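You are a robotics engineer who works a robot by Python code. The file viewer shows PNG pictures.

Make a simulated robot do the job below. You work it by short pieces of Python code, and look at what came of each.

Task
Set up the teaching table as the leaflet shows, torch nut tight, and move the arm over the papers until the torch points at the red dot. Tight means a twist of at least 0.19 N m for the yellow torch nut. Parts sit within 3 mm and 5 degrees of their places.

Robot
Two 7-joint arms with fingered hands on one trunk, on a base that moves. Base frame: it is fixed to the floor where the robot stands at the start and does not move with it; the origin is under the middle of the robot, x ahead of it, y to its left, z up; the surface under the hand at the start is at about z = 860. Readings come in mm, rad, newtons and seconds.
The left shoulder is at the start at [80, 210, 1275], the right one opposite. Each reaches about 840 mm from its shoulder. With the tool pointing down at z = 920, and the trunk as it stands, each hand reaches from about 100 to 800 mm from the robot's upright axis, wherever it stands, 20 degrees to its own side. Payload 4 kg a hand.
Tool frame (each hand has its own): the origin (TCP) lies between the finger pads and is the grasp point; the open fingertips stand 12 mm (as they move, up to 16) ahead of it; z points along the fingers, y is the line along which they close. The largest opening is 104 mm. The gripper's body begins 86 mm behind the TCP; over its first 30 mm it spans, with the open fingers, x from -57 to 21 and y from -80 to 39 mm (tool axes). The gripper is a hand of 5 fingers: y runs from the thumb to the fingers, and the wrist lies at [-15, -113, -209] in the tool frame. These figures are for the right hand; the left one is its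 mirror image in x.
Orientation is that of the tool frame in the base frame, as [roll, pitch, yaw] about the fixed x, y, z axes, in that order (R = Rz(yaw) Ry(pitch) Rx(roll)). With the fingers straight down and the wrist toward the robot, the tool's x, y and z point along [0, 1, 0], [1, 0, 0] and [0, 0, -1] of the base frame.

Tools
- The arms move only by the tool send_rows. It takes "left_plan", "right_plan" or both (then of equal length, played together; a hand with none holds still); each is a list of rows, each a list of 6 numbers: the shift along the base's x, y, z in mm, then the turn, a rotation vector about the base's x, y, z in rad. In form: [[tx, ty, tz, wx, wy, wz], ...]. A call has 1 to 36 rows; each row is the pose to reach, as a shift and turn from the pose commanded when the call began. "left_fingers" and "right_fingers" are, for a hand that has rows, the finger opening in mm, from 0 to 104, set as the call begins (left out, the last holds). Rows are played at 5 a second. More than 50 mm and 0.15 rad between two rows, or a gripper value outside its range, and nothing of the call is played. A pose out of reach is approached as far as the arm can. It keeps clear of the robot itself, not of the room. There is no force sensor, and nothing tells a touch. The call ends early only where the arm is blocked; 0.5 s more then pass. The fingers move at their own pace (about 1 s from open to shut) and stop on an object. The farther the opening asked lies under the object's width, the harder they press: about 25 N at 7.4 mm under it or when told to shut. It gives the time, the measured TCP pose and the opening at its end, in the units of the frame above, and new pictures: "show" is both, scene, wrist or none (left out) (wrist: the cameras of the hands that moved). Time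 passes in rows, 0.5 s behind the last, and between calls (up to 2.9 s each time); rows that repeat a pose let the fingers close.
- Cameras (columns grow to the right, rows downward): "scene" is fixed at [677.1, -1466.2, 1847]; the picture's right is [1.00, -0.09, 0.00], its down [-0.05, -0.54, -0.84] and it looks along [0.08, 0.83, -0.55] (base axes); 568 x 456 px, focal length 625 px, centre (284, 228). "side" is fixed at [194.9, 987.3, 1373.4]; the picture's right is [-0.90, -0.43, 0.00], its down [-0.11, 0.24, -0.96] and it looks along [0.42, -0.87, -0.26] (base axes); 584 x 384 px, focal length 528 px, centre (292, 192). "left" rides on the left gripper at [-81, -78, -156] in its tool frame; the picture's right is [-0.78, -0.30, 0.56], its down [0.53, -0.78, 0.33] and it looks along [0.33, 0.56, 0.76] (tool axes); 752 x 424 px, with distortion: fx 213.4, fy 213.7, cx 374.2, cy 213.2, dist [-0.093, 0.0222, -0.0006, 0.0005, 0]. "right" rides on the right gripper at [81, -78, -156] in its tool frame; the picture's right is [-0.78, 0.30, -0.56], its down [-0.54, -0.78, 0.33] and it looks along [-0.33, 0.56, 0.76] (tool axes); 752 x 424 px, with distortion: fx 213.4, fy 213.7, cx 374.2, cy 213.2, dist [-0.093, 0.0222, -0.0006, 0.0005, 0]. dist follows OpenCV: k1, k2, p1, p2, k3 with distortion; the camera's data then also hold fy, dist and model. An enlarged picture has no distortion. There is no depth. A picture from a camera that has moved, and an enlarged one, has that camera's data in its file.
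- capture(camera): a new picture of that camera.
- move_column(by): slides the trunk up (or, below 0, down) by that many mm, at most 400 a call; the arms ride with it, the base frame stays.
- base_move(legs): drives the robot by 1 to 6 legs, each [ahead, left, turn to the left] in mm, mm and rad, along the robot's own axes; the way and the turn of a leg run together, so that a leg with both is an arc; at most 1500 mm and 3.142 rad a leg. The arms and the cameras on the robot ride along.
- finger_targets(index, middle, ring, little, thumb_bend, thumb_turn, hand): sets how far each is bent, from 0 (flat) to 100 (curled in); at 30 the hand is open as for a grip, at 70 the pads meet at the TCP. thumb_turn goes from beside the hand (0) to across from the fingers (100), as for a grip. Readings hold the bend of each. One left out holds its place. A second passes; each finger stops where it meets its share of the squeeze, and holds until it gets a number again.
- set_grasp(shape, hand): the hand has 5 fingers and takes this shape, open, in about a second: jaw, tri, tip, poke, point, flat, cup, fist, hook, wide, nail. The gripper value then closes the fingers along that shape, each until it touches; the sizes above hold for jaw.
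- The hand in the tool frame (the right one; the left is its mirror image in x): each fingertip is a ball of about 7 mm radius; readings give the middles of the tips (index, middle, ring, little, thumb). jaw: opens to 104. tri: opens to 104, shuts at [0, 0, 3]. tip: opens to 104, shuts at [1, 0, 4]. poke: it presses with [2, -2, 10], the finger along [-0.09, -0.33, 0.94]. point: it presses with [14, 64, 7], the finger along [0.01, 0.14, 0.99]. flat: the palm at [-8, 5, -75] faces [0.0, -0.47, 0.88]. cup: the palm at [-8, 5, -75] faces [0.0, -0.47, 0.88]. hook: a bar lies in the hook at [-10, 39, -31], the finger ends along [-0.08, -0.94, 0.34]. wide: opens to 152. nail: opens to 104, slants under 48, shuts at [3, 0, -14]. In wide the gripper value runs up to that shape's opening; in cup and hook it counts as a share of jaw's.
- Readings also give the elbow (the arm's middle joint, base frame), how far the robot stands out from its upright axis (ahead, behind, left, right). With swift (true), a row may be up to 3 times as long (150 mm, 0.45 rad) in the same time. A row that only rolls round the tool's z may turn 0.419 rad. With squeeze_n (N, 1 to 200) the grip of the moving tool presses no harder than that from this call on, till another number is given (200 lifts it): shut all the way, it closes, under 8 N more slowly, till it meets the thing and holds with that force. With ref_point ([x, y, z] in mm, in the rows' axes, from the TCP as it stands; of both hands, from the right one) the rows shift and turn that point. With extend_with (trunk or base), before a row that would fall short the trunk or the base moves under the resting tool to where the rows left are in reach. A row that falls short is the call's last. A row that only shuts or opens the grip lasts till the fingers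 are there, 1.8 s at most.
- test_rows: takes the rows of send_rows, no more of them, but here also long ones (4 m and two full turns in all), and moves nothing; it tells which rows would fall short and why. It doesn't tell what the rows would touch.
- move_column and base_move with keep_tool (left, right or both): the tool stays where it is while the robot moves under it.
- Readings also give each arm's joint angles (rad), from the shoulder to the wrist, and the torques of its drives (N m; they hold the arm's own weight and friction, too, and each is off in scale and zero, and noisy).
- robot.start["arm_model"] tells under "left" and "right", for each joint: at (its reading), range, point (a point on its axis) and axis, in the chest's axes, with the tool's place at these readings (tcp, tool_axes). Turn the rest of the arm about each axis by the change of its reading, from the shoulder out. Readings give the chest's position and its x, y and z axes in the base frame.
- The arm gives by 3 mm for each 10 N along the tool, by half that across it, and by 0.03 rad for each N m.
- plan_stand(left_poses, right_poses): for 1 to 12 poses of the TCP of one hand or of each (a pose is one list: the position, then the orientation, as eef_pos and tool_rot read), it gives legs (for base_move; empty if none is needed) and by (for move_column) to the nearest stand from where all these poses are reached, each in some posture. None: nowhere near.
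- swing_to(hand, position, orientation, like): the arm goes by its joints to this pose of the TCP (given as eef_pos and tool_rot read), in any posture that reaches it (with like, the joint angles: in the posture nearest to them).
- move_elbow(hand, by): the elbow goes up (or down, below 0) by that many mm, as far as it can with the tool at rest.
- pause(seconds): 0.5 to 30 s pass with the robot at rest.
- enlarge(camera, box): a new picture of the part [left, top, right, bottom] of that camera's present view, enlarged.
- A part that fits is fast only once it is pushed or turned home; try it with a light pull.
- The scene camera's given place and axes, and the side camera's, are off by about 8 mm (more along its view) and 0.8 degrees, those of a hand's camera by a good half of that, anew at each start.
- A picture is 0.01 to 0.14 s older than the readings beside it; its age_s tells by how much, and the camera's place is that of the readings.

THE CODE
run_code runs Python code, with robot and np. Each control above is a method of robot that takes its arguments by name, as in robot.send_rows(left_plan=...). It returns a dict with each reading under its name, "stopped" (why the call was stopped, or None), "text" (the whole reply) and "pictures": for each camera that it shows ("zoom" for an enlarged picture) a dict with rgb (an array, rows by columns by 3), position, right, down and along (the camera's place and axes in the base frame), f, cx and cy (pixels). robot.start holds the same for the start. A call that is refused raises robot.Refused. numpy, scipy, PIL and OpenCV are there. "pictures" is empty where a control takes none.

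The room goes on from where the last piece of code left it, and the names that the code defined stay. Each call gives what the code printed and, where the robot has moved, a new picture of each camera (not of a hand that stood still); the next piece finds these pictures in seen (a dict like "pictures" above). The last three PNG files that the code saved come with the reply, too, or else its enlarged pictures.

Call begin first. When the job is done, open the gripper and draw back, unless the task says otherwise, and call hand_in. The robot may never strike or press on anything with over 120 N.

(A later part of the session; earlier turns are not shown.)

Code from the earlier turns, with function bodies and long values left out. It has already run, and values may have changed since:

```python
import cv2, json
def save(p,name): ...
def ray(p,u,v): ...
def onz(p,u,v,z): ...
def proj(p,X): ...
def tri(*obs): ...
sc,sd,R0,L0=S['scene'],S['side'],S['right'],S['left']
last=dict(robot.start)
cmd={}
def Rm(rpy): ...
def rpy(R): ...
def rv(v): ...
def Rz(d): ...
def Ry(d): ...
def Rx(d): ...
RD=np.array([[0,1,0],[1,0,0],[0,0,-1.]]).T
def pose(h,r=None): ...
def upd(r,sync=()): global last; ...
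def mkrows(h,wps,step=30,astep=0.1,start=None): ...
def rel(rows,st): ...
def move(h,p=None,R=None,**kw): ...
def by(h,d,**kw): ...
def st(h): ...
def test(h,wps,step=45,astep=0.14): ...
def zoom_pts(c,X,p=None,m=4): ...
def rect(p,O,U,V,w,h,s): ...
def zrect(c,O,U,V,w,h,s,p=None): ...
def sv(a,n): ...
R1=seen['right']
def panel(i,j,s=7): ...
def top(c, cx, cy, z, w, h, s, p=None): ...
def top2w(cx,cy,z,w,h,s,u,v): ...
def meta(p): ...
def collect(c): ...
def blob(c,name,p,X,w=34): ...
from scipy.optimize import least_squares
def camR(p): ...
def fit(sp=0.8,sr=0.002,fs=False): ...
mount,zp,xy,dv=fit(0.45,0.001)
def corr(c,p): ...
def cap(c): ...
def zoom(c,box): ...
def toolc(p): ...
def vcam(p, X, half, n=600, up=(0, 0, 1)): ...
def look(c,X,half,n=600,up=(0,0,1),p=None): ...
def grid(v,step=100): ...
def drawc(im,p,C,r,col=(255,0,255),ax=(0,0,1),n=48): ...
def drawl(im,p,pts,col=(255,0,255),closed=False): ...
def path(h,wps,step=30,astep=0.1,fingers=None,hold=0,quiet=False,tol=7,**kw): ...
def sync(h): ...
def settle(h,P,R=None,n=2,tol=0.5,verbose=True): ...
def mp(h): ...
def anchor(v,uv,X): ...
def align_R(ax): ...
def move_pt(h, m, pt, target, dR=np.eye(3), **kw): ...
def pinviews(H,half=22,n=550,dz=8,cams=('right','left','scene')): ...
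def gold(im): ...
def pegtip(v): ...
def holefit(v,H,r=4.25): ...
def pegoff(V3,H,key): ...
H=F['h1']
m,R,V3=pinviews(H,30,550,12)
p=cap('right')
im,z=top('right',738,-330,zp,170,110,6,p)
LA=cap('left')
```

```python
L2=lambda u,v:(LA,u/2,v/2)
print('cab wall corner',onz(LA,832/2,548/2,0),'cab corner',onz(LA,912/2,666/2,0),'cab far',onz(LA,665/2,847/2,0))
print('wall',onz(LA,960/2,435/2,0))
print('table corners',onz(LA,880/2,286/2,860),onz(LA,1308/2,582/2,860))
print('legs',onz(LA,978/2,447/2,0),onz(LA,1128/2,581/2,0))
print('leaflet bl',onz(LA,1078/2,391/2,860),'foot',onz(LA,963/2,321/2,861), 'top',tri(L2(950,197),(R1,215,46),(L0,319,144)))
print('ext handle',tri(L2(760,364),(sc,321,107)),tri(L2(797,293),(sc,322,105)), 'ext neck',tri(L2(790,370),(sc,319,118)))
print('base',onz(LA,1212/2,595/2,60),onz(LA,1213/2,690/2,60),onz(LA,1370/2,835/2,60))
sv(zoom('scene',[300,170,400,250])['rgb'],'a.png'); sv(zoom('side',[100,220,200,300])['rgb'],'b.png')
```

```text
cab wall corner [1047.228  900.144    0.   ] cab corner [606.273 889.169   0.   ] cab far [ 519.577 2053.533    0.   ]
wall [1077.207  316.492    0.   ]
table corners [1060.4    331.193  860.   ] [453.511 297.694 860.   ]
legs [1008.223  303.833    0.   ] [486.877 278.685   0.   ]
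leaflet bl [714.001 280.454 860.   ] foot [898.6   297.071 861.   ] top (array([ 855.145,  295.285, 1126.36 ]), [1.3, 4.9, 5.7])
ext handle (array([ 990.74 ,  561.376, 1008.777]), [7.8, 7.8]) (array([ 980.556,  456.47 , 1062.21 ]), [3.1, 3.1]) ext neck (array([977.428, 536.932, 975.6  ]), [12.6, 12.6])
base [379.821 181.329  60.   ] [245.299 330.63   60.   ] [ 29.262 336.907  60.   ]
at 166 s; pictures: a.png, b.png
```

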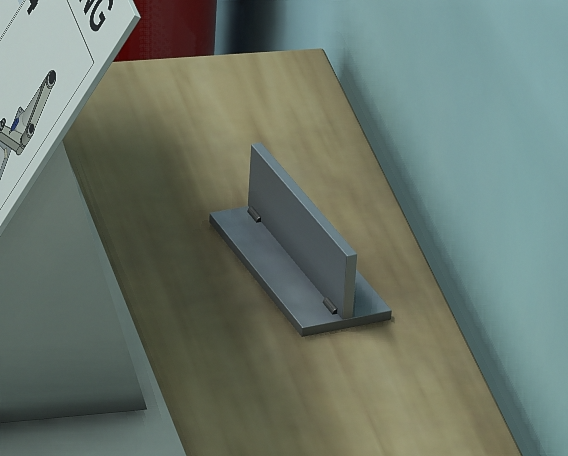

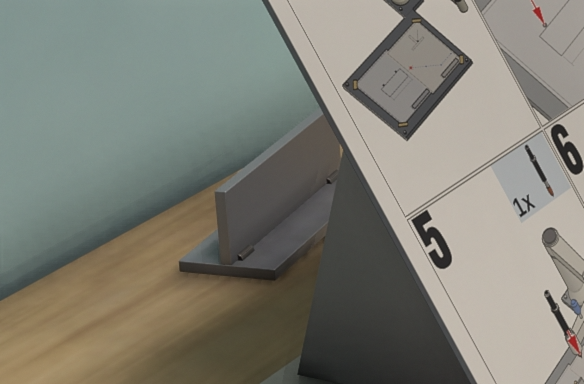

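```python
W=[([520,640,1150],Rz(-10)@RD),([480,690,900],Rz(-20)@RD)]
test('left',W)
path('left',W,hold=1)
LB=cap('left'); v=look('left',[650,-150,200],650,900,p=LB); sv(grid(v),'a.png')
```

```text
every row is in reach
left fingertips at the last pose, as now bent (base frame): [[531.0, 662.0, 897.0], [537.0, 678.0, 896.0], [544.0, 694.0, 900.0], [546.0, 709.0, 919.0], [423.0, 708.0, 898.0]]
left t 169.6 pos [477.2 686.8 899.3] err [-2.8 -3.2 -0.7] rerr [-0.    -0.     0.004] grip 103.7 q [ 1.68  0.93 -1.11  0.96  1.42 -1.31 -1.3 ] elb [166.5, 525.2, 1110.4]
at 170 s; pictures: scene, left, side, a.png
```

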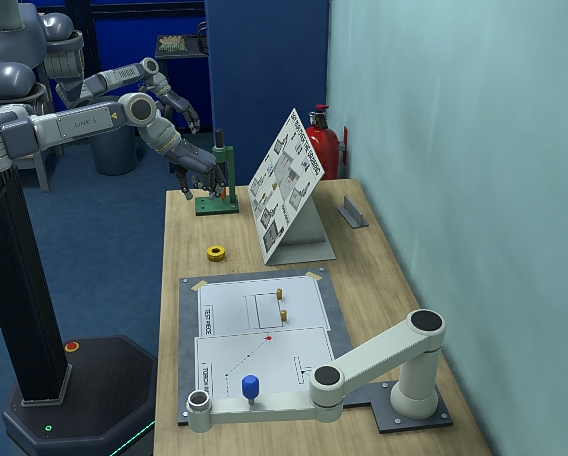

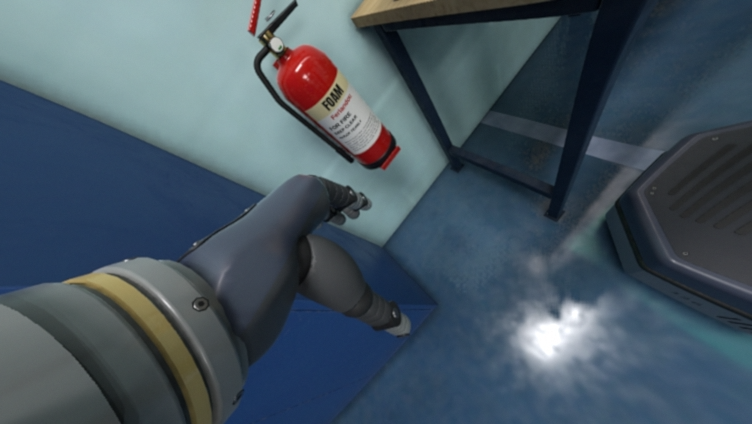

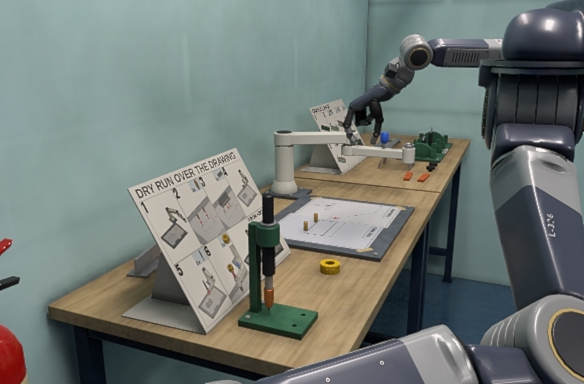

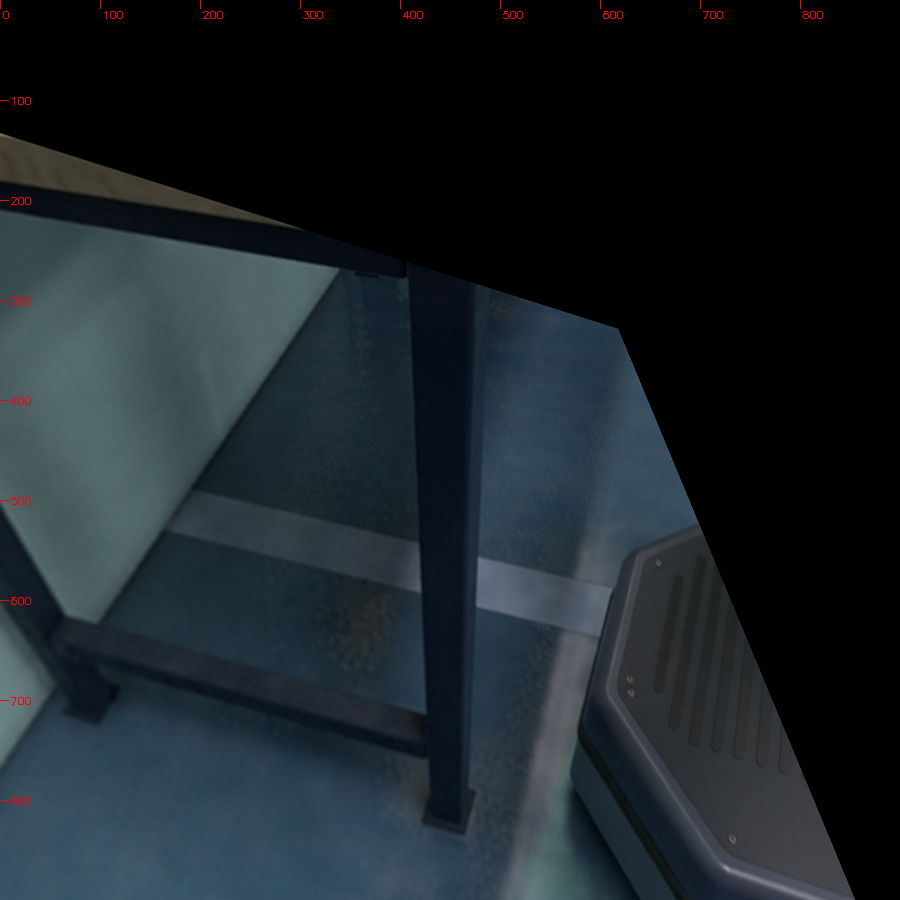

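```python
path('left',[([480,600,1150],Rz(-10)@RD),([480,400,1280],RD)],hold=1)
move('right',[560,-200,1230],RD)
def goto(x,y,hd,**kw):
    X,Y,Hd=last['robot x, y, heading']; d=np.array([x-X,y-Y]); c,s=np.cos(Hd),np.sin(Hd); dh=np.radians(hd)-Hd
    loc=np.array([c*d[0]+s*d[1],-s*d[0]+c*d[1]])
    legs=[]
    if np.linalg.norm(loc)>1: legs.append([float(loc[0]),float(loc[1]),0.])
    if abs(dh)>0.012: legs.append([0.,0.,float(dh)])
    r=upd(robot.base_move(legs=legs,**kw),('left','right')); sync('left'); sync('right'); print(last['robot x, y, heading'],last['stands out']); return r
r=goto(200,-200,30)
st('left');st('right')
```

```text
left t 173.6 pos [ 478.7  396.  1281.8] err [-1.3 -4.   1.8] rerr [-0.002  0.008 -0.003] grip 103.7 q [ 1.53  1.68 -0.68  2.04  1.74 -1.76  0.58] elb [208.2, 589.4, 1309.6]
right t 174.9 pos [ 557.6 -198.9 1228.6] err [-2.4  1.1 -1.4] rerr [ 0.003  0.003 -0.006] grip 33.6 q [ 1.39  1.8  -1.09  2.01  1.58 -1.4   0.72] elb [244.7, -421.0, 1355.4]
[199.6, -195.6, 0.517] [491.0, 270.0, 574.0, 572.0]
left t 178.5 pos [ 350.7  253.9 1282.7] err [0.3 1.4 0.6] rerr [-0.002  0.001  0.001] grip 103.7 q [ 1.53  1.67 -0.68  2.04  1.74 -1.76  0.58] elb [18.7, 288.6, 1309.0]
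right t 178.5 pos [ 714.6 -224.1 1229.3] err [-0.1  0.2  1. ] rerr [-0.001  0.002  0.001] grip 33.6 q [ 1.39  1.81 -1.09  2.    1.58 -1.4   0.72] elb [553.0, -574.3, 1356.2]
at 178 s; pictures: scene, right, left, side
```

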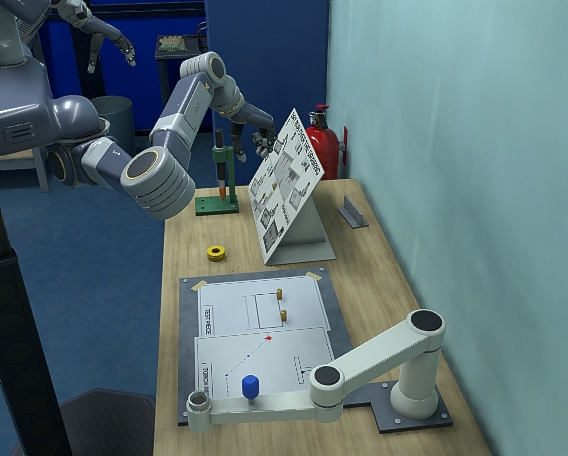

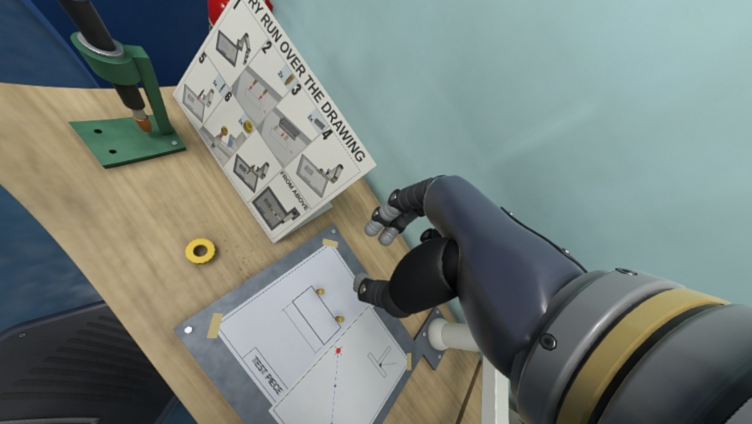

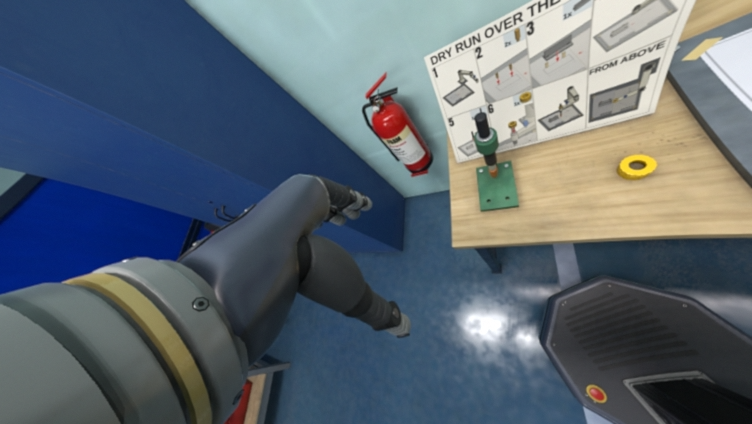

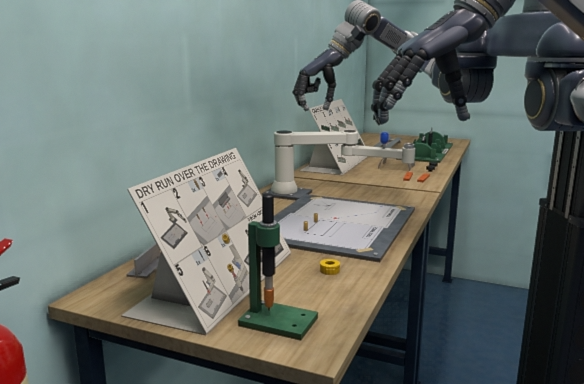

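```python
r=goto(390,-200,np.degrees(last['robot x, y, heading'][2]))
RV=Rz(12)@Rx(35)@RD
W=[([950,-290,1200],Rz(12)@RD),([990,-230,1080],RV)]
test('right',W)
```

```text
[394.7, -200.3, 0.521] [492.0, 270.0, 574.0, 572.0]
every row is in reach
right fingertips at the last pose, as now bent (base frame): [[1010.0, -215.0, 1082.0], [1013.0, -229.0, 1073.0], [993.0, -282.0, 1111.0], [995.0, -295.0, 1111.0], [964.0, -233.0, 1078.0]]
at 181 s; pictures: scene, right, left, side
```

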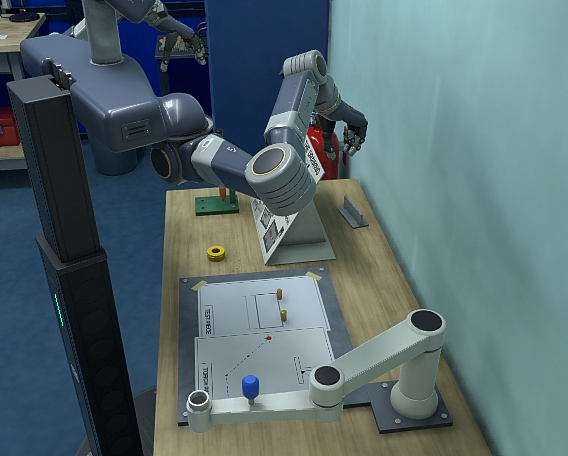

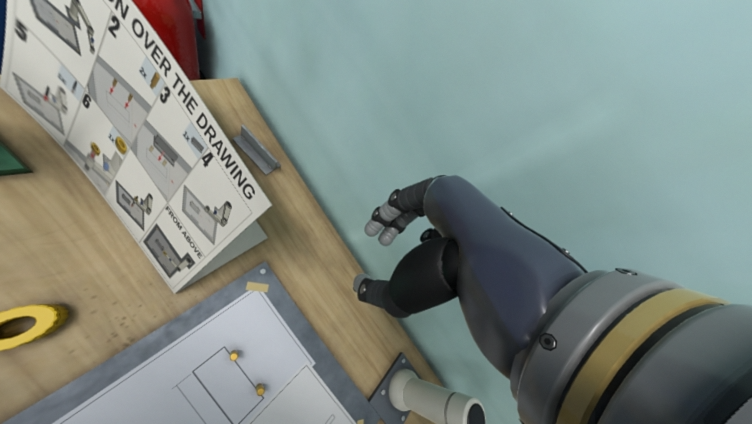

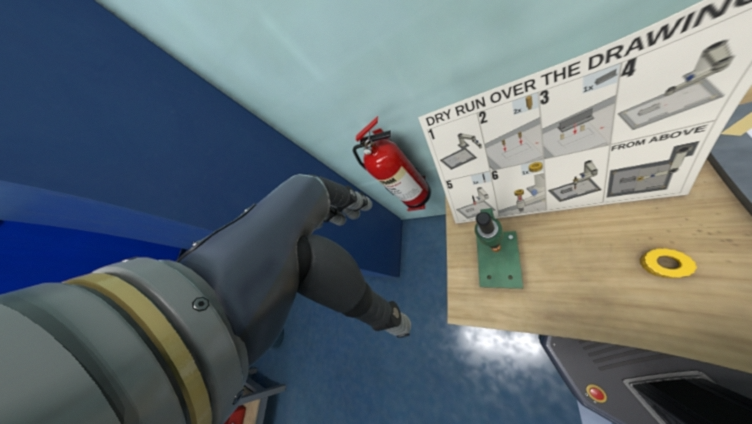

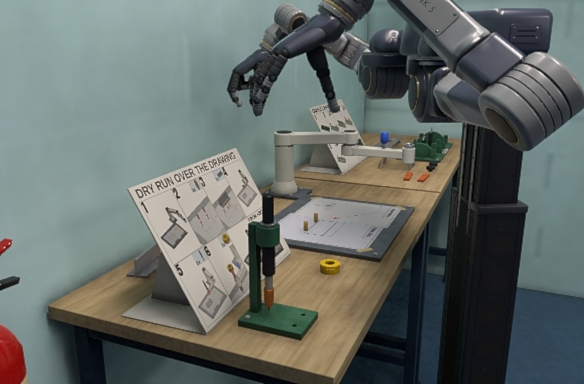

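```python
RA1=cap('right'); t1=look('right',[1010,90,880],90,800,p=RA1); sv(grid(t1),'a.png')
path('right',W,hold=1)
RA2=cap('right'); t2=look('right',[1010,90,880],90,800,p=RA2); sv(grid(t2),'b.png')
t3=look('right',[920,0,980],260,900,p=RA2); sv(grid(t3),'c.png')
```

```text
right t 183.4 pos [ 988.  -231.3 1078.3] err [-2.  -1.3 -1.7] rerr [-0.003  0.001  0.001] grip 33.6 q [ 1.56  1.19 -1.46  1.81  1.35 -0.91  0.69] elb [694.3, -592.1, 1179.0]
at 183 s; pictures: scene, right, side, a.png, b.png, c.png
```

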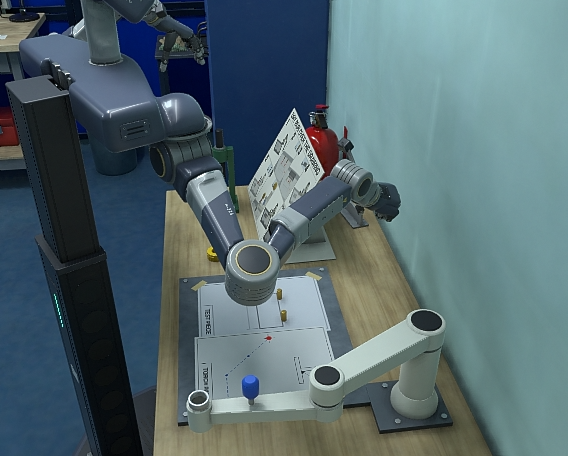

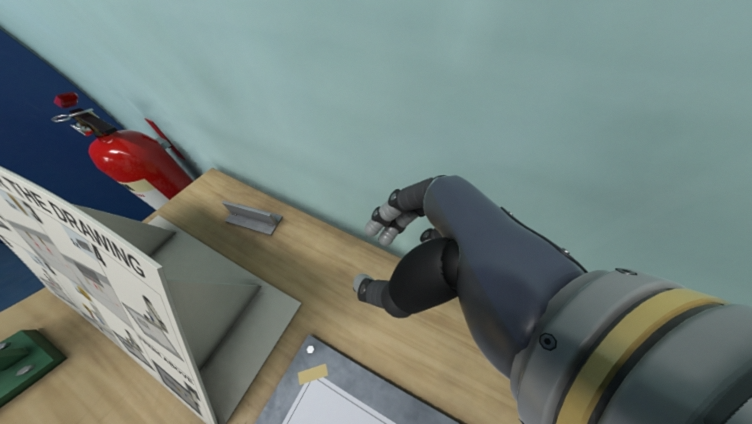

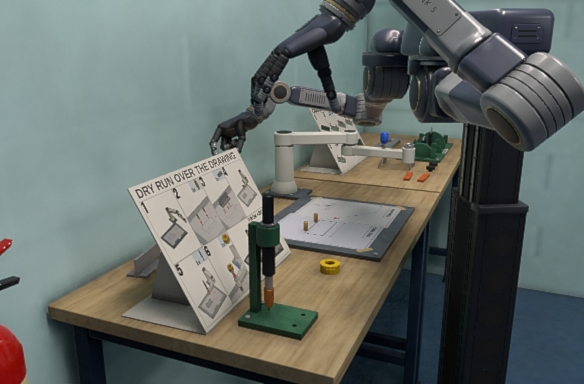

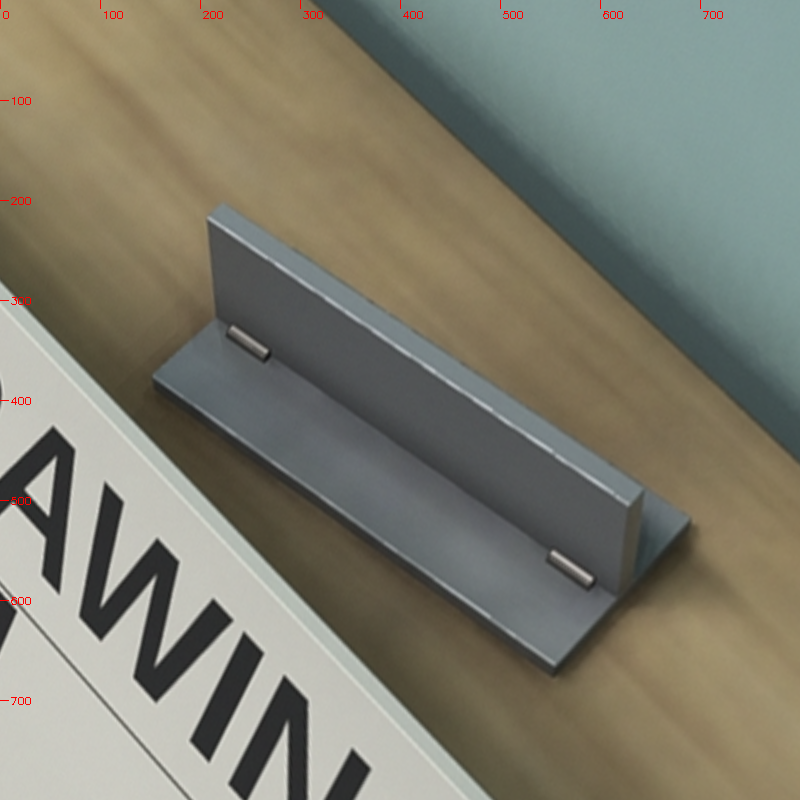

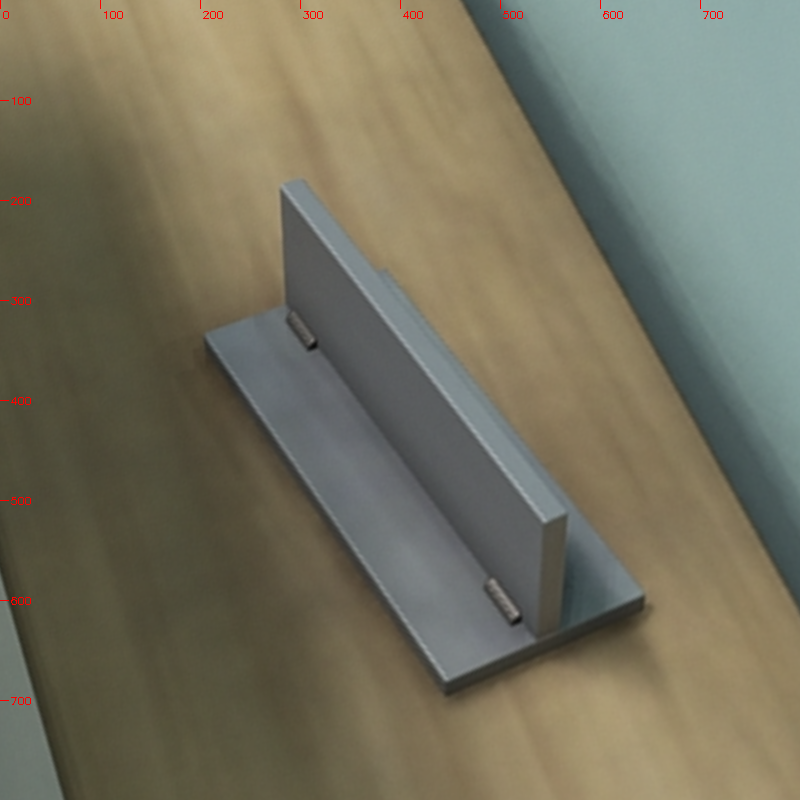

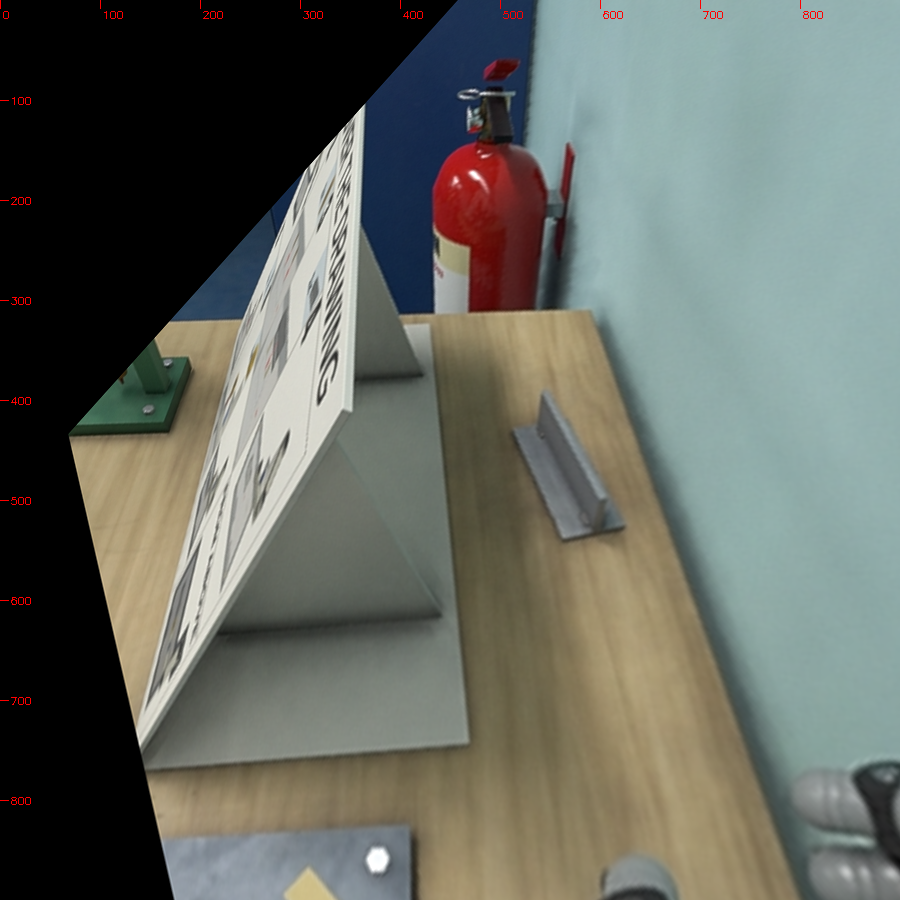

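```python
def fit_piece(obs,x0,dims=None):
    # obs: (view,(sx,sy,level),uv); sx across (-1 toward robot), sy along
    def pt(x,k):
        cx,cy,yaw,z0,Hh,t=x; sx,sy,l=k
        q=np.array([sx*25,sy*60,t]) if l=='b' else np.array([sx*3,sy*60,Hh])
        return np.array([cx,cy,z0])+Rz(yaw)@q
    f=least_squares(lambda x:np.r_[np.concatenate([(proj(v,pt(x,k))-uv)*v['D']/v['f'] for v,k,uv in obs]),(x[5]-6)*3],x0)
    print(f.x,np.sqrt((f.fun**2).mean())); return f.x
obs=[(t1,(-1,1,'b'),(153,378)),(t1,(-1,-1,'b'),(554,667)),(t1,(1,-1,'b'),(692,519)),(t1,(-1,1,'w'),(207,217)),(t1,(1,1,'w'),(223,202)),(t1,(-1,-1,'w'),(628,506)),(t1,(1,-1,'w'),(645,488)),
(t2,(-1,1,'b'),(205,335)),(t2,(-1,-1,'b'),(446,683)),(t2,(1,-1,'b'),(645,594)),(t2,(-1,1,'w'),(280,186)),(t2,(1,1,'w'),(302,179)),(t2,(-1,-1,'w'),(542,522)),(t2,(1,-1,'w'),(568,512))]
PC=fit_piece(obs,[1010,90,12,860,45,6])
print('table back edge',onz(t3,591,310,860),onz(t3,800,899,860))
print('foot',onz(t3,468,743,862),onz(t3,429,324,862),'rib',onz(t3,441,615,862),onz(t3,218,634,862),onz(t3,423,376,862),'board bottom',onz(t3,140,755,861))
print('top corner',tri((RA1,271,205),(RA2,161,265),(t3,351,410)))
print('rib top at y=-30',[ (lambda o,d:o+d*(-30-o[1])/d[1])(*ray(t3,337,442))])
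```

```text
[1012.298   86.458   14.156  857.633   44.377    6.   ] 0.2650824272064914
table back edge [1069.055  324.75   860.   ] [1094.913 -195.986  860.   ]
foot [ 930.804 -121.239  862.   ] [898.678 296.11  862.   ] rib [914.39 -38.38 862.  ] [769.506 -52.426 862.   ] [895.015 212.216 862.   ] board bottom [ 743.484 -127.751  861.   ]
top corner (array([ 891.516, -124.286, 1122.57 ]), [1.0, 0.8, 0.1])
rib top at y=-30 [array([ 863.035,  -30.   , 1015.866])]
at 183 s; pictures: none, as the robot has not moved
```

```python
m,R,p=mp('right'); Wr=m+R@[-15,-113,-209]; El=np.array(last['right_elbow']); print(Wr,El,np.linalg.norm(Wr-El))
sv(np.hstack([grid(look('scene',(Wr*2+El)/3+[40,0,-20],200,800)),grid(look('side',(Wr*2+El)/3+[40,0,-20],200,800))]),'a.png')
s1,s2=cap('scene'),cap('side')
print('collar',tri((s1,72,250),(s2,495,207)))
for uv in [(106,253),(55,270),(37,238)]: print(onz(s1,*uv,1090))
upd(robot.finger_targets(ring=52,little=52,hand='right')); print(last['right_fingertips'],last['right_bend'])
sv(np.hstack([grid(look('scene',m-R[:,2]*40,100,600)),grid(look('side',m-R[:,2]*40,100,600))]),'b.png')
```

```text
[ 905.117 -382.626 1241.43 ] [ 694.3 -592.1 1179. ] 303.6786594600615
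collar (array([ 287.476, -246.118, 1020.308]), [12.9, 12.9])
[ 405.82  -369.428 1090.   ]
[ 312.167 -419.988 1090.   ]
[ 248.849 -298.368 1090.   ]
[[8.9, 25.0, 4.6], [-8.0, 24.3, 3.8], [-26.3, -5.9, -43.6], [-38.6, -7.9, -52.1], [0.1, -25.5, 3.1]] [56.0, 57.0, 89.0, 90.0, 57.0, 100.0]
at 185 s; pictures: scene, side, a.png, b.png
```

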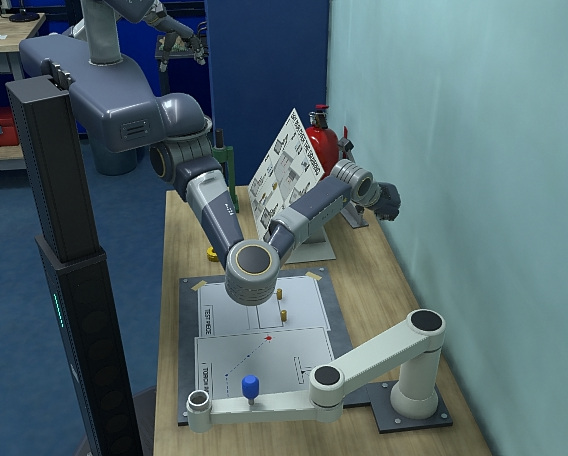

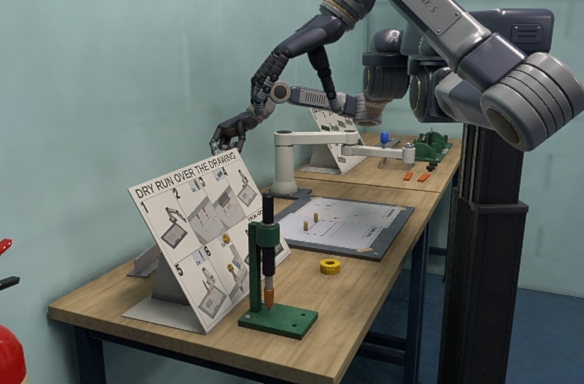

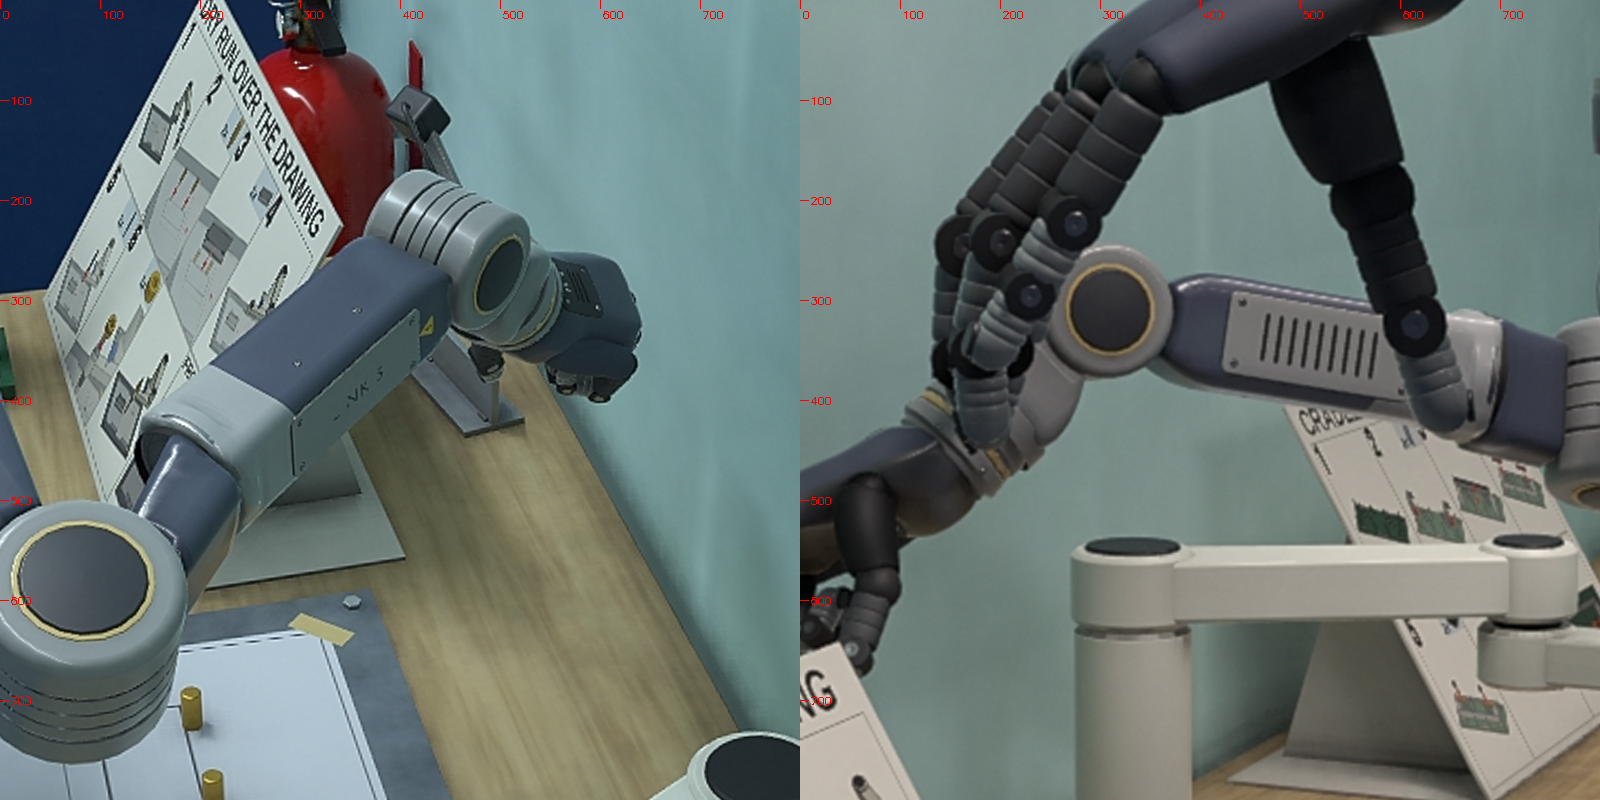

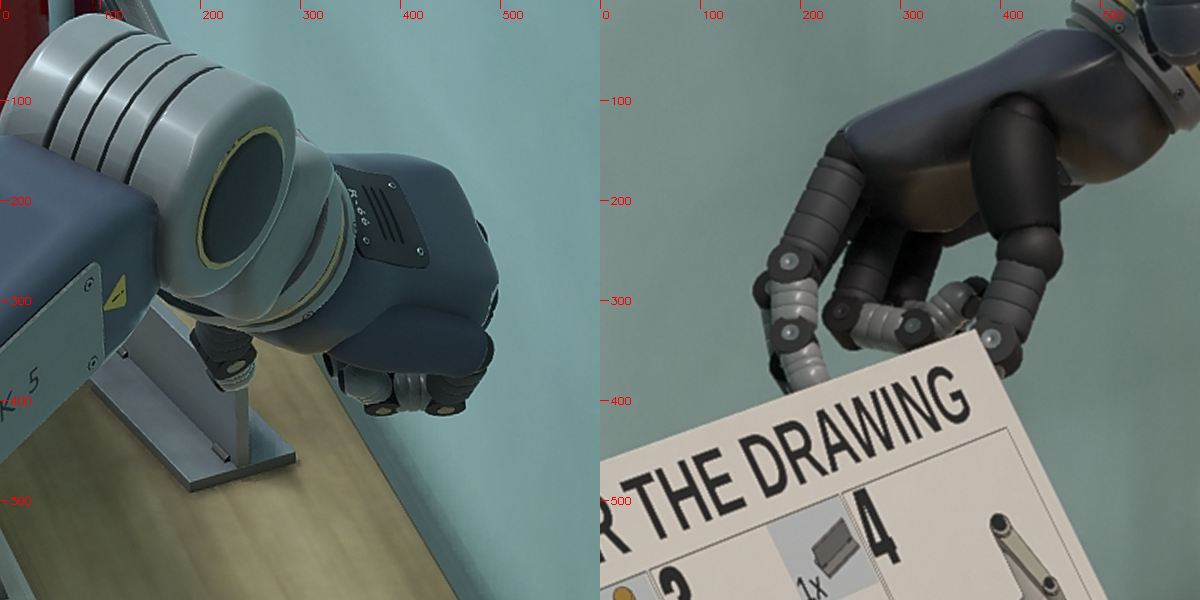

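```python
upd(robot.pause(seconds=2)); print(last['right_fingertips'],last['right_bend'])
r=upd(robot.finger_targets(ring=52,little=52,hand='right')); print(last['right_fingertips'],last['right_bend'])
print([l for l in r['text'].split('\n') if not l.startswith(('left_','right_j'))])
```

```text
[[8.9, 25.0, 4.6], [-8.0, 24.3, 3.8], [-27.5, 9.4, -22.8], [-41.8, 5.0, -32.7], [0.1, -25.5, 3.1]] [56.0, 57.0, 75.0, 78.0, 58.0, 100.0]
[[8.9, 25.0, 4.6], [-8.0, 24.3, 3.8], [-26.9, 15.4, -13.9], [-41.5, 7.1, -28.3], [0.1, -25.5, 3.1]] [56.0, 57.0, 71.0, 75.0, 57.0, 100.0]
['time: 187.9', 'right_eef_pos: [988.1, -231.4, 1078.5]', 'right_tool_rot: [-3.14, -0.606, 1.778]', 'right_grip_width: 34.8', 'right_shape: fingers', 'right_bend: [56.0, 57.0, 71.0, 75.0, 57.0, 100.0]', 'right_fingertips: [[8.9, 25.0, 4.6], [-8.0, 24.3, 3.8], [-26.9, 15.4, -13.9], [-41.5, 7.1, -28.3], [0.1, -25.5, 3.1]]', 'right_elbow: [691.6, -591.4, 1180.0]', 'trunk travel left (down, up): [-669.0, 171.0]', 'robot x, y, heading: [394.5, -200.3, 0.521]', 'stands out: [551.0, 270.0, 575.0, 554.0]', 'chest position: [397.9, -199.3, 1294.2]', 'chest axes: [[0.8674, 0.4976, -0.0015], [-0.4976, 0.8674, 0.0001], [0.0013, 0.0007, 1.0]]']
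at 188 s; pictures: scene, side
```

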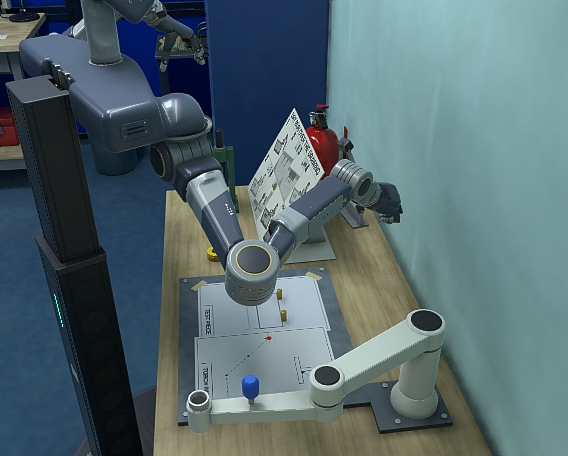

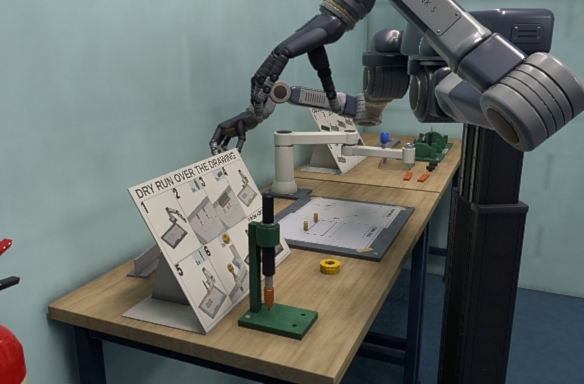

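```python
by('right',[-50,-30,80],hold=1)
upd(robot.set_grasp(shape='jaw',hand='right'))
by('right',[0,0,0],fingers=30,hold=3,squeeze_n=30); print(last['right_fingertips'])
move('right',[860,-270,1200],Rz(5)@Rx(35)@RD)
r=goto(435,-280,38)
st('right'); print(last['chest position'])
```

```text
right t 189.4 pos [ 935.4 -259.7 1161.9] err [-4.6  0.3  1.9] rerr [-0.005  0.    -0.001] grip 35.1 q [ 1.71  1.34 -1.27  2.    1.56 -1.08  0.75] elb [662.8, -619.3, 1221.2]
right t 192.6 pos [ 935. -260. 1162.] err [-5.  0.  2.] rerr [-0.005  0.    -0.001] grip 31.0 q [ 1.71  1.34 -1.27  2.    1.56 -1.08  0.75] elb [662.8, -619.3, 1221.2]
[[6.2, 22.0, 3.7], [-11.4, 21.5, 4.2], [-27.8, 22.7, -0.1], [-43.2, 24.3, -11.8], [-0.5, -22.7, 3.4]]
right t 193.6 pos [ 858.8 -270.9 1201.8] err [-1.2 -0.9  1.8] rerr [-0.006  0.001 -0.005] grip 31.0 q [ 1.84  1.26 -1.01  2.29  1.55 -1.35  1.02] elb [625.0, -622.3, 1195.2]
[440.1, -280.8, 0.662] [426.0, 270.0, 575.0, 540.0]
right t 195.8 pos [ 905.4 -286.  1201.1] err [ 0.6  0.6 -1.7] rerr [-0.     0.002  0.   ] grip 31.0 q [ 1.84  1.26 -1.    2.29  1.56 -1.35  1.02] elb [720.8, -665.8, 1190.5]
[438.4, -280.2, 1293.8]
at 196 s; pictures: scene, right, left, side
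```

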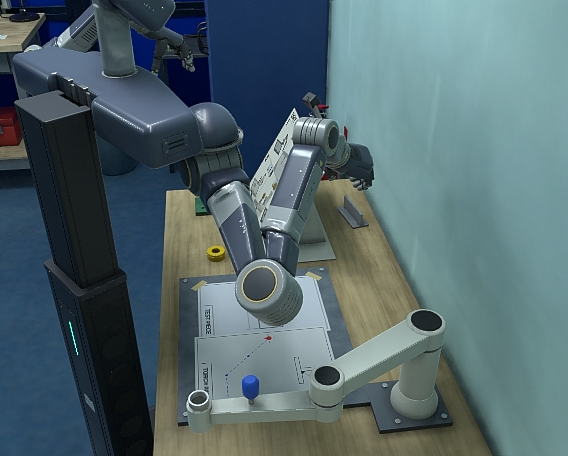

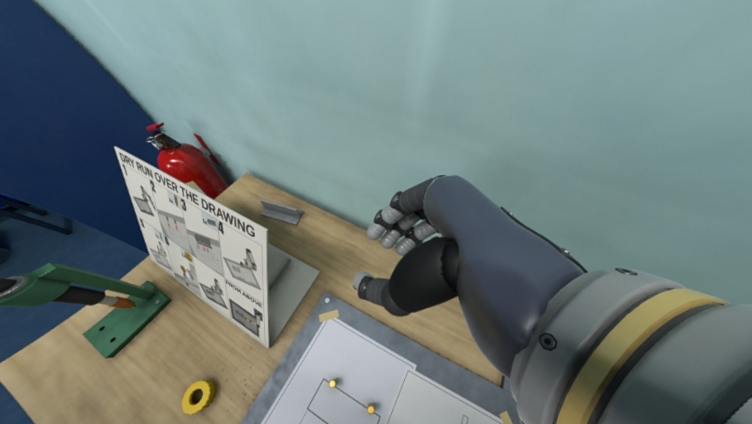

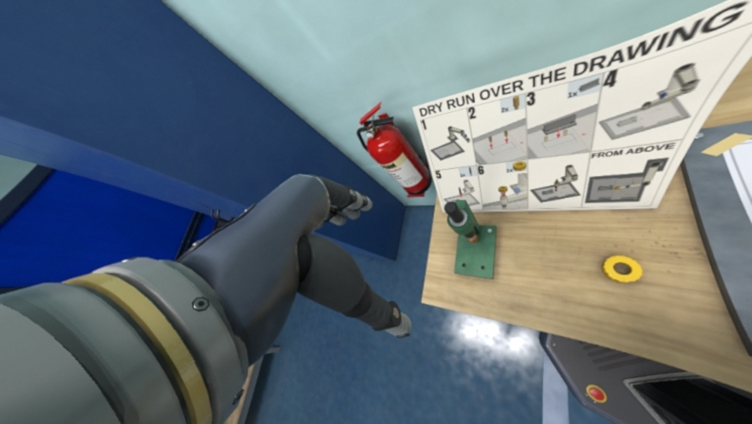

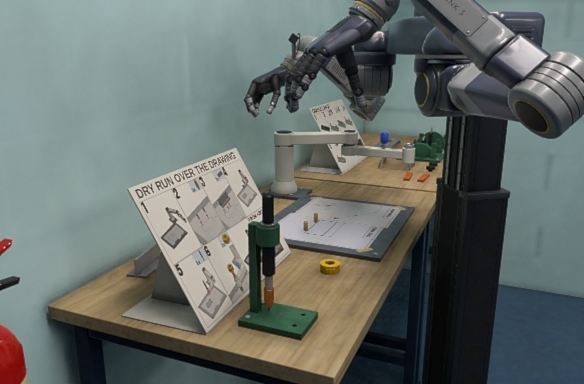

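```python
def seg(a,b,n=None):
    a,b=np.array(a,float),np.array(b,float); n=n or max(2,int(np.linalg.norm(b-a)/8)); return a+np.outer(np.linspace(0,1,n),b-a)
def quad(a,b,c,d): return np.vstack([seg(p,q) for p,q in zip(seg(a,d,40),seg(b,c,40))])
ly=np.array([-np.sin(np.radians(4.4)),np.cos(np.radians(4.4)),0])
b0,t0=np.array([746,-128,860.]),np.array([894,-123,1123.])
OBS={'leaflet':(np.vstack([quad(b0,b0+420*ly,t0+420*ly,t0)]+[quad([915,-38,862]+k*ly,[770,-50,862]+k*ly,[860,-44,1065]+k*ly,[860,-44,1065]+k*ly) for k in (0,250)]),2),
 'tarm':(np.vstack([seg([1009,-641,860],[1009,-641,1065]),seg([1009,-641,1065],[810,-757,1065]),seg([810,-757,1030],[570,-760,1030]),seg([685,-755,1030],[685,-755,1070])]),38),
 'torch':(seg([637,180,870],[637,180,1095]),30)}
from scipy.spatial import cKDTree
def hand_pts(h,P,R,op=30):
    sx=1 if h=='right' else -1; f=22+op*0.45
    L=[(seg([-15,-113,-209],[-15,-113,-209],2),48),(seg([-15,-113,-209],[-15,-45,-120]),36),(seg([81,-78,-156],[81,-78,-156],2),27),(seg([81,-78,-156],[0,-78,-156]),10),
       (seg([5,-30,-105],[8,22,-85]),17),(seg([-42,-30,-105],[-42,18,-80]),17),(seg([8,25,-85],[8,f+10,-38]),10),(seg([-43,20,-80],[-43,f+5,-45]),10),(seg([0,-30,-90],[0,-f-5,-25]),14)]
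    return [(P+(x*[sx,1,1])@R.T,r) for x,r in L]
def clear(h,P=None,R=None,E=None,op=30):
    if P is None: P,R=pose(h); E=np.array(last[h+'_elbow'])
    L=hand_pts(h,P,R,op); Wr=L[0][0][0]; names_=['wrist','link7','cam','stalk','palm','palm','idx','lit','thumb']
    if E is not None:
        c=np.array(last['chest position']); ax=np.array(last['chest axes']); Sh=c+76*ax[0]+(-210 if h=='right' else 210)*ax[1]
        L+=[(seg(Wr,E),40),(E[None],66),(seg(Sh,E),45)]; names_+=['fore','elbow','upper']
    out={}
    for k,(X,r0) in OBS.items():
        T=cKDTree(X); d=[T.query(x)[0].min()-r-r0 for x,r in L]; i=int(np.argmin(d)); out[k]=(round(d[i]),names_[i])
    d=[((1090.5-0.05*x[:,1])-x[:,0]).min()-r for x,r in L]; i=int(np.argmin(d)); out['wall']=(round(d[i]),names_[i])
    d=[(x[:,2]-860).min()-r for x,r in L]; i=int(np.argmin(d)); out['table']=(round(d[i]),names_[i])
    return out
RG=Rz(PC[2])@Rx(45)@RD
G=np.array([PC[0],PC[1],896.])
al=Rz(PC[2])@[0,1,0]; ac=Rz(PC[2])@[1,0,0]
W=[([995,-180,1100],RG),([1010,-90,1010],RG),([1008,-20,960],RG),(G-35*al-3*ac+[0,0,30],RG),(G,RG)]
test('right',W)
for P,R in W: print(P,clear('right',np.array(P),R))
for w in W[:2]:
    r=path('right',[w],step=25); print(clear('right'))
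    if r['bad']: break
```

```text
every row is in reach
right fingertips at the last pose, as now bent (base frame): [[1032.0, 99.0, 896.0], [1035.0, 87.0, 884.0], [1040.0, 73.0, 875.0], [1045.0, 55.0, 873.0], [990.0, 83.0, 893.0]]
[995, -180, 1100] {'leaflet': (91, 'thumb'), 'tarm': (253, 'wrist'), 'torch': (461, 'thumb'), 'wall': (43, 'lit'), 'table': (231, 'lit')}
[1010, -90, 1010] {'leaflet': (56, 'cam'), 'tarm': (299, 'wrist'), 'torch': (406, 'thumb'), 'wall': (23, 'lit'), 'table': (141, 'lit')}
[1008, -20, 960] {'leaflet': (25, 'cam'), 'tarm': (361, 'wrist'), 'torch': (354, 'cam'), 'wall': (22, 'lit'), 'table': (91, 'lit')}
[1017.949   51.787  926.   ] {'leaflet': (26, 'wrist'), 'tarm': (429, 'wrist'), 'torch': (318, 'cam'), 'wall': (8, 'lit'), 'table': (57, 'lit')}
[1012.298   86.458  896.   ] {'leaflet': (37, 'wrist'), 'tarm': (464, 'wrist'), 'torch': (296, 'cam'), 'wall': (12, 'lit'), 'table': (27, 'lit')}
right t 197.7 pos [ 993.9 -180.1 1097.7] err [-1.1 -0.1 -2.3] rerr [-0.001 -0.002  0.005] grip 31.0 q [ 1.48  0.84 -1.28  1.96  1.06 -1.08  0.89] elb [763.5, -572.1, 1091.3]
{'leaflet': (91, 'thumb'), 'tarm': (81, 'elbow'), 'torch': (460, 'thumb'), 'wall': (43, 'lit'), 'table': (165, 'elbow')}
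right t 199.5 pos [1013.3  -90.2 1011.6] err [ 3.3 -0.2  1.6] rerr [ 0.001 -0.001  0.004] grip 31.0 q [ 1.2   0.7  -1.35  1.7   0.77 -0.84  0.96] elb [785.7, -513.6, 1060.0]
{'leaflet': (59, 'cam'), 'tarm': (119, 'elbow'), 'torch': (409, 'thumb'), 'wall': (20, 'lit'), 'table': (134, 'elbow')}
at 200 s; pictures: scene, right, side
```

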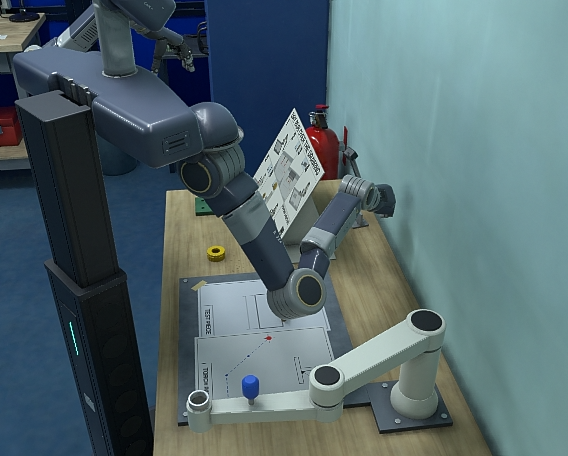

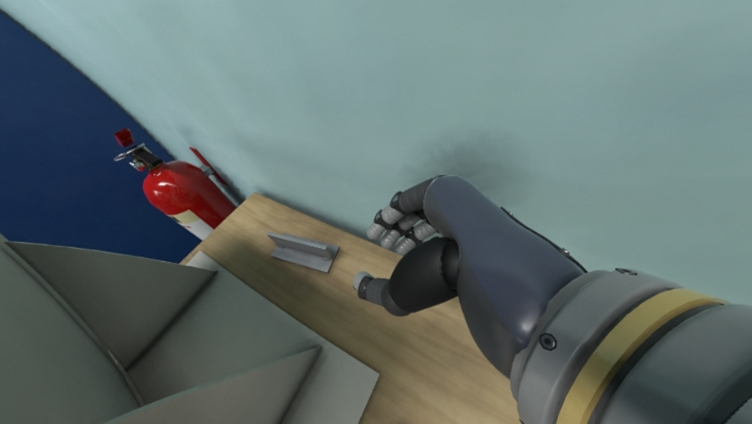

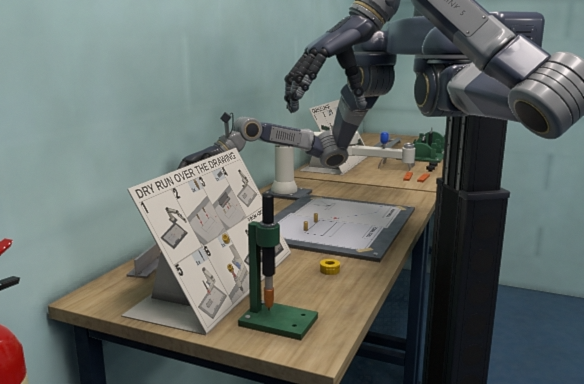

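```python
upd(robot.move_elbow(hand='right',by=50)); st('right'); print(clear('right'))
E=np.array(last['right_elbow'])
r=path('right',[([1005,-20,958],RG)],step=20,hold=1); print(clear('right'))
m,R,p=mp('right'); t4=look('right',[1012,86,880],90,800,p=p)
def draw_piece(v,x,im=None):
    im=grid(v) if im is None else im; cx,cy,yaw,z0,Hh,t=x; T=lambda q:np.array([cx,cy,z0])+np.array(q)@Rz(yaw).T
    drawl(im,v,T([[-25,-60,t],[25,-60,t],[25,60,t],[-25,60,t]]),closed=True); drawl(im,v,T([[-3,-60,Hh],[3,-60,Hh],[3,60,Hh],[-3,60,Hh]]),(0,255,0),True); return im
sv(draw_piece(t4,PC),'a.png')
sv(grid(look('scene',[980,-50,1000],200,800)),'b.png')
```

```text
right t 200.6 pos [1013.3  -90.2 1011.9] err [ 3.3 -0.2  1.9] rerr [ 0.    -0.002  0.003] grip 31.0 q [ 1.24  0.9  -1.55  1.7   0.8  -0.7   1.16] elb [814.1, -542.4, 1108.7]
{'leaflet': (59, 'cam'), 'tarm': (84, 'elbow'), 'torch': (409, 'thumb'), 'wall': (20, 'lit'), 'table': (143, 'lit')}
right t 202.1 pos [1004.5  -20.2  954.7] err [-0.5 -0.2 -3.3] rerr [ 0.    -0.002  0.003] grip 31.0 q [ 0.98  0.77 -1.49  1.5   0.56 -0.62  1.27] elb [821.7, -482.3, 1078.5]
{'leaflet': (21, 'cam'), 'tarm': (128, 'elbow'), 'torch': (352, 'cam'), 'wall': (25, 'lit'), 'table': (86, 'lit')}
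at 202 s; pictures: scene, right, side, a.png, b.png
```

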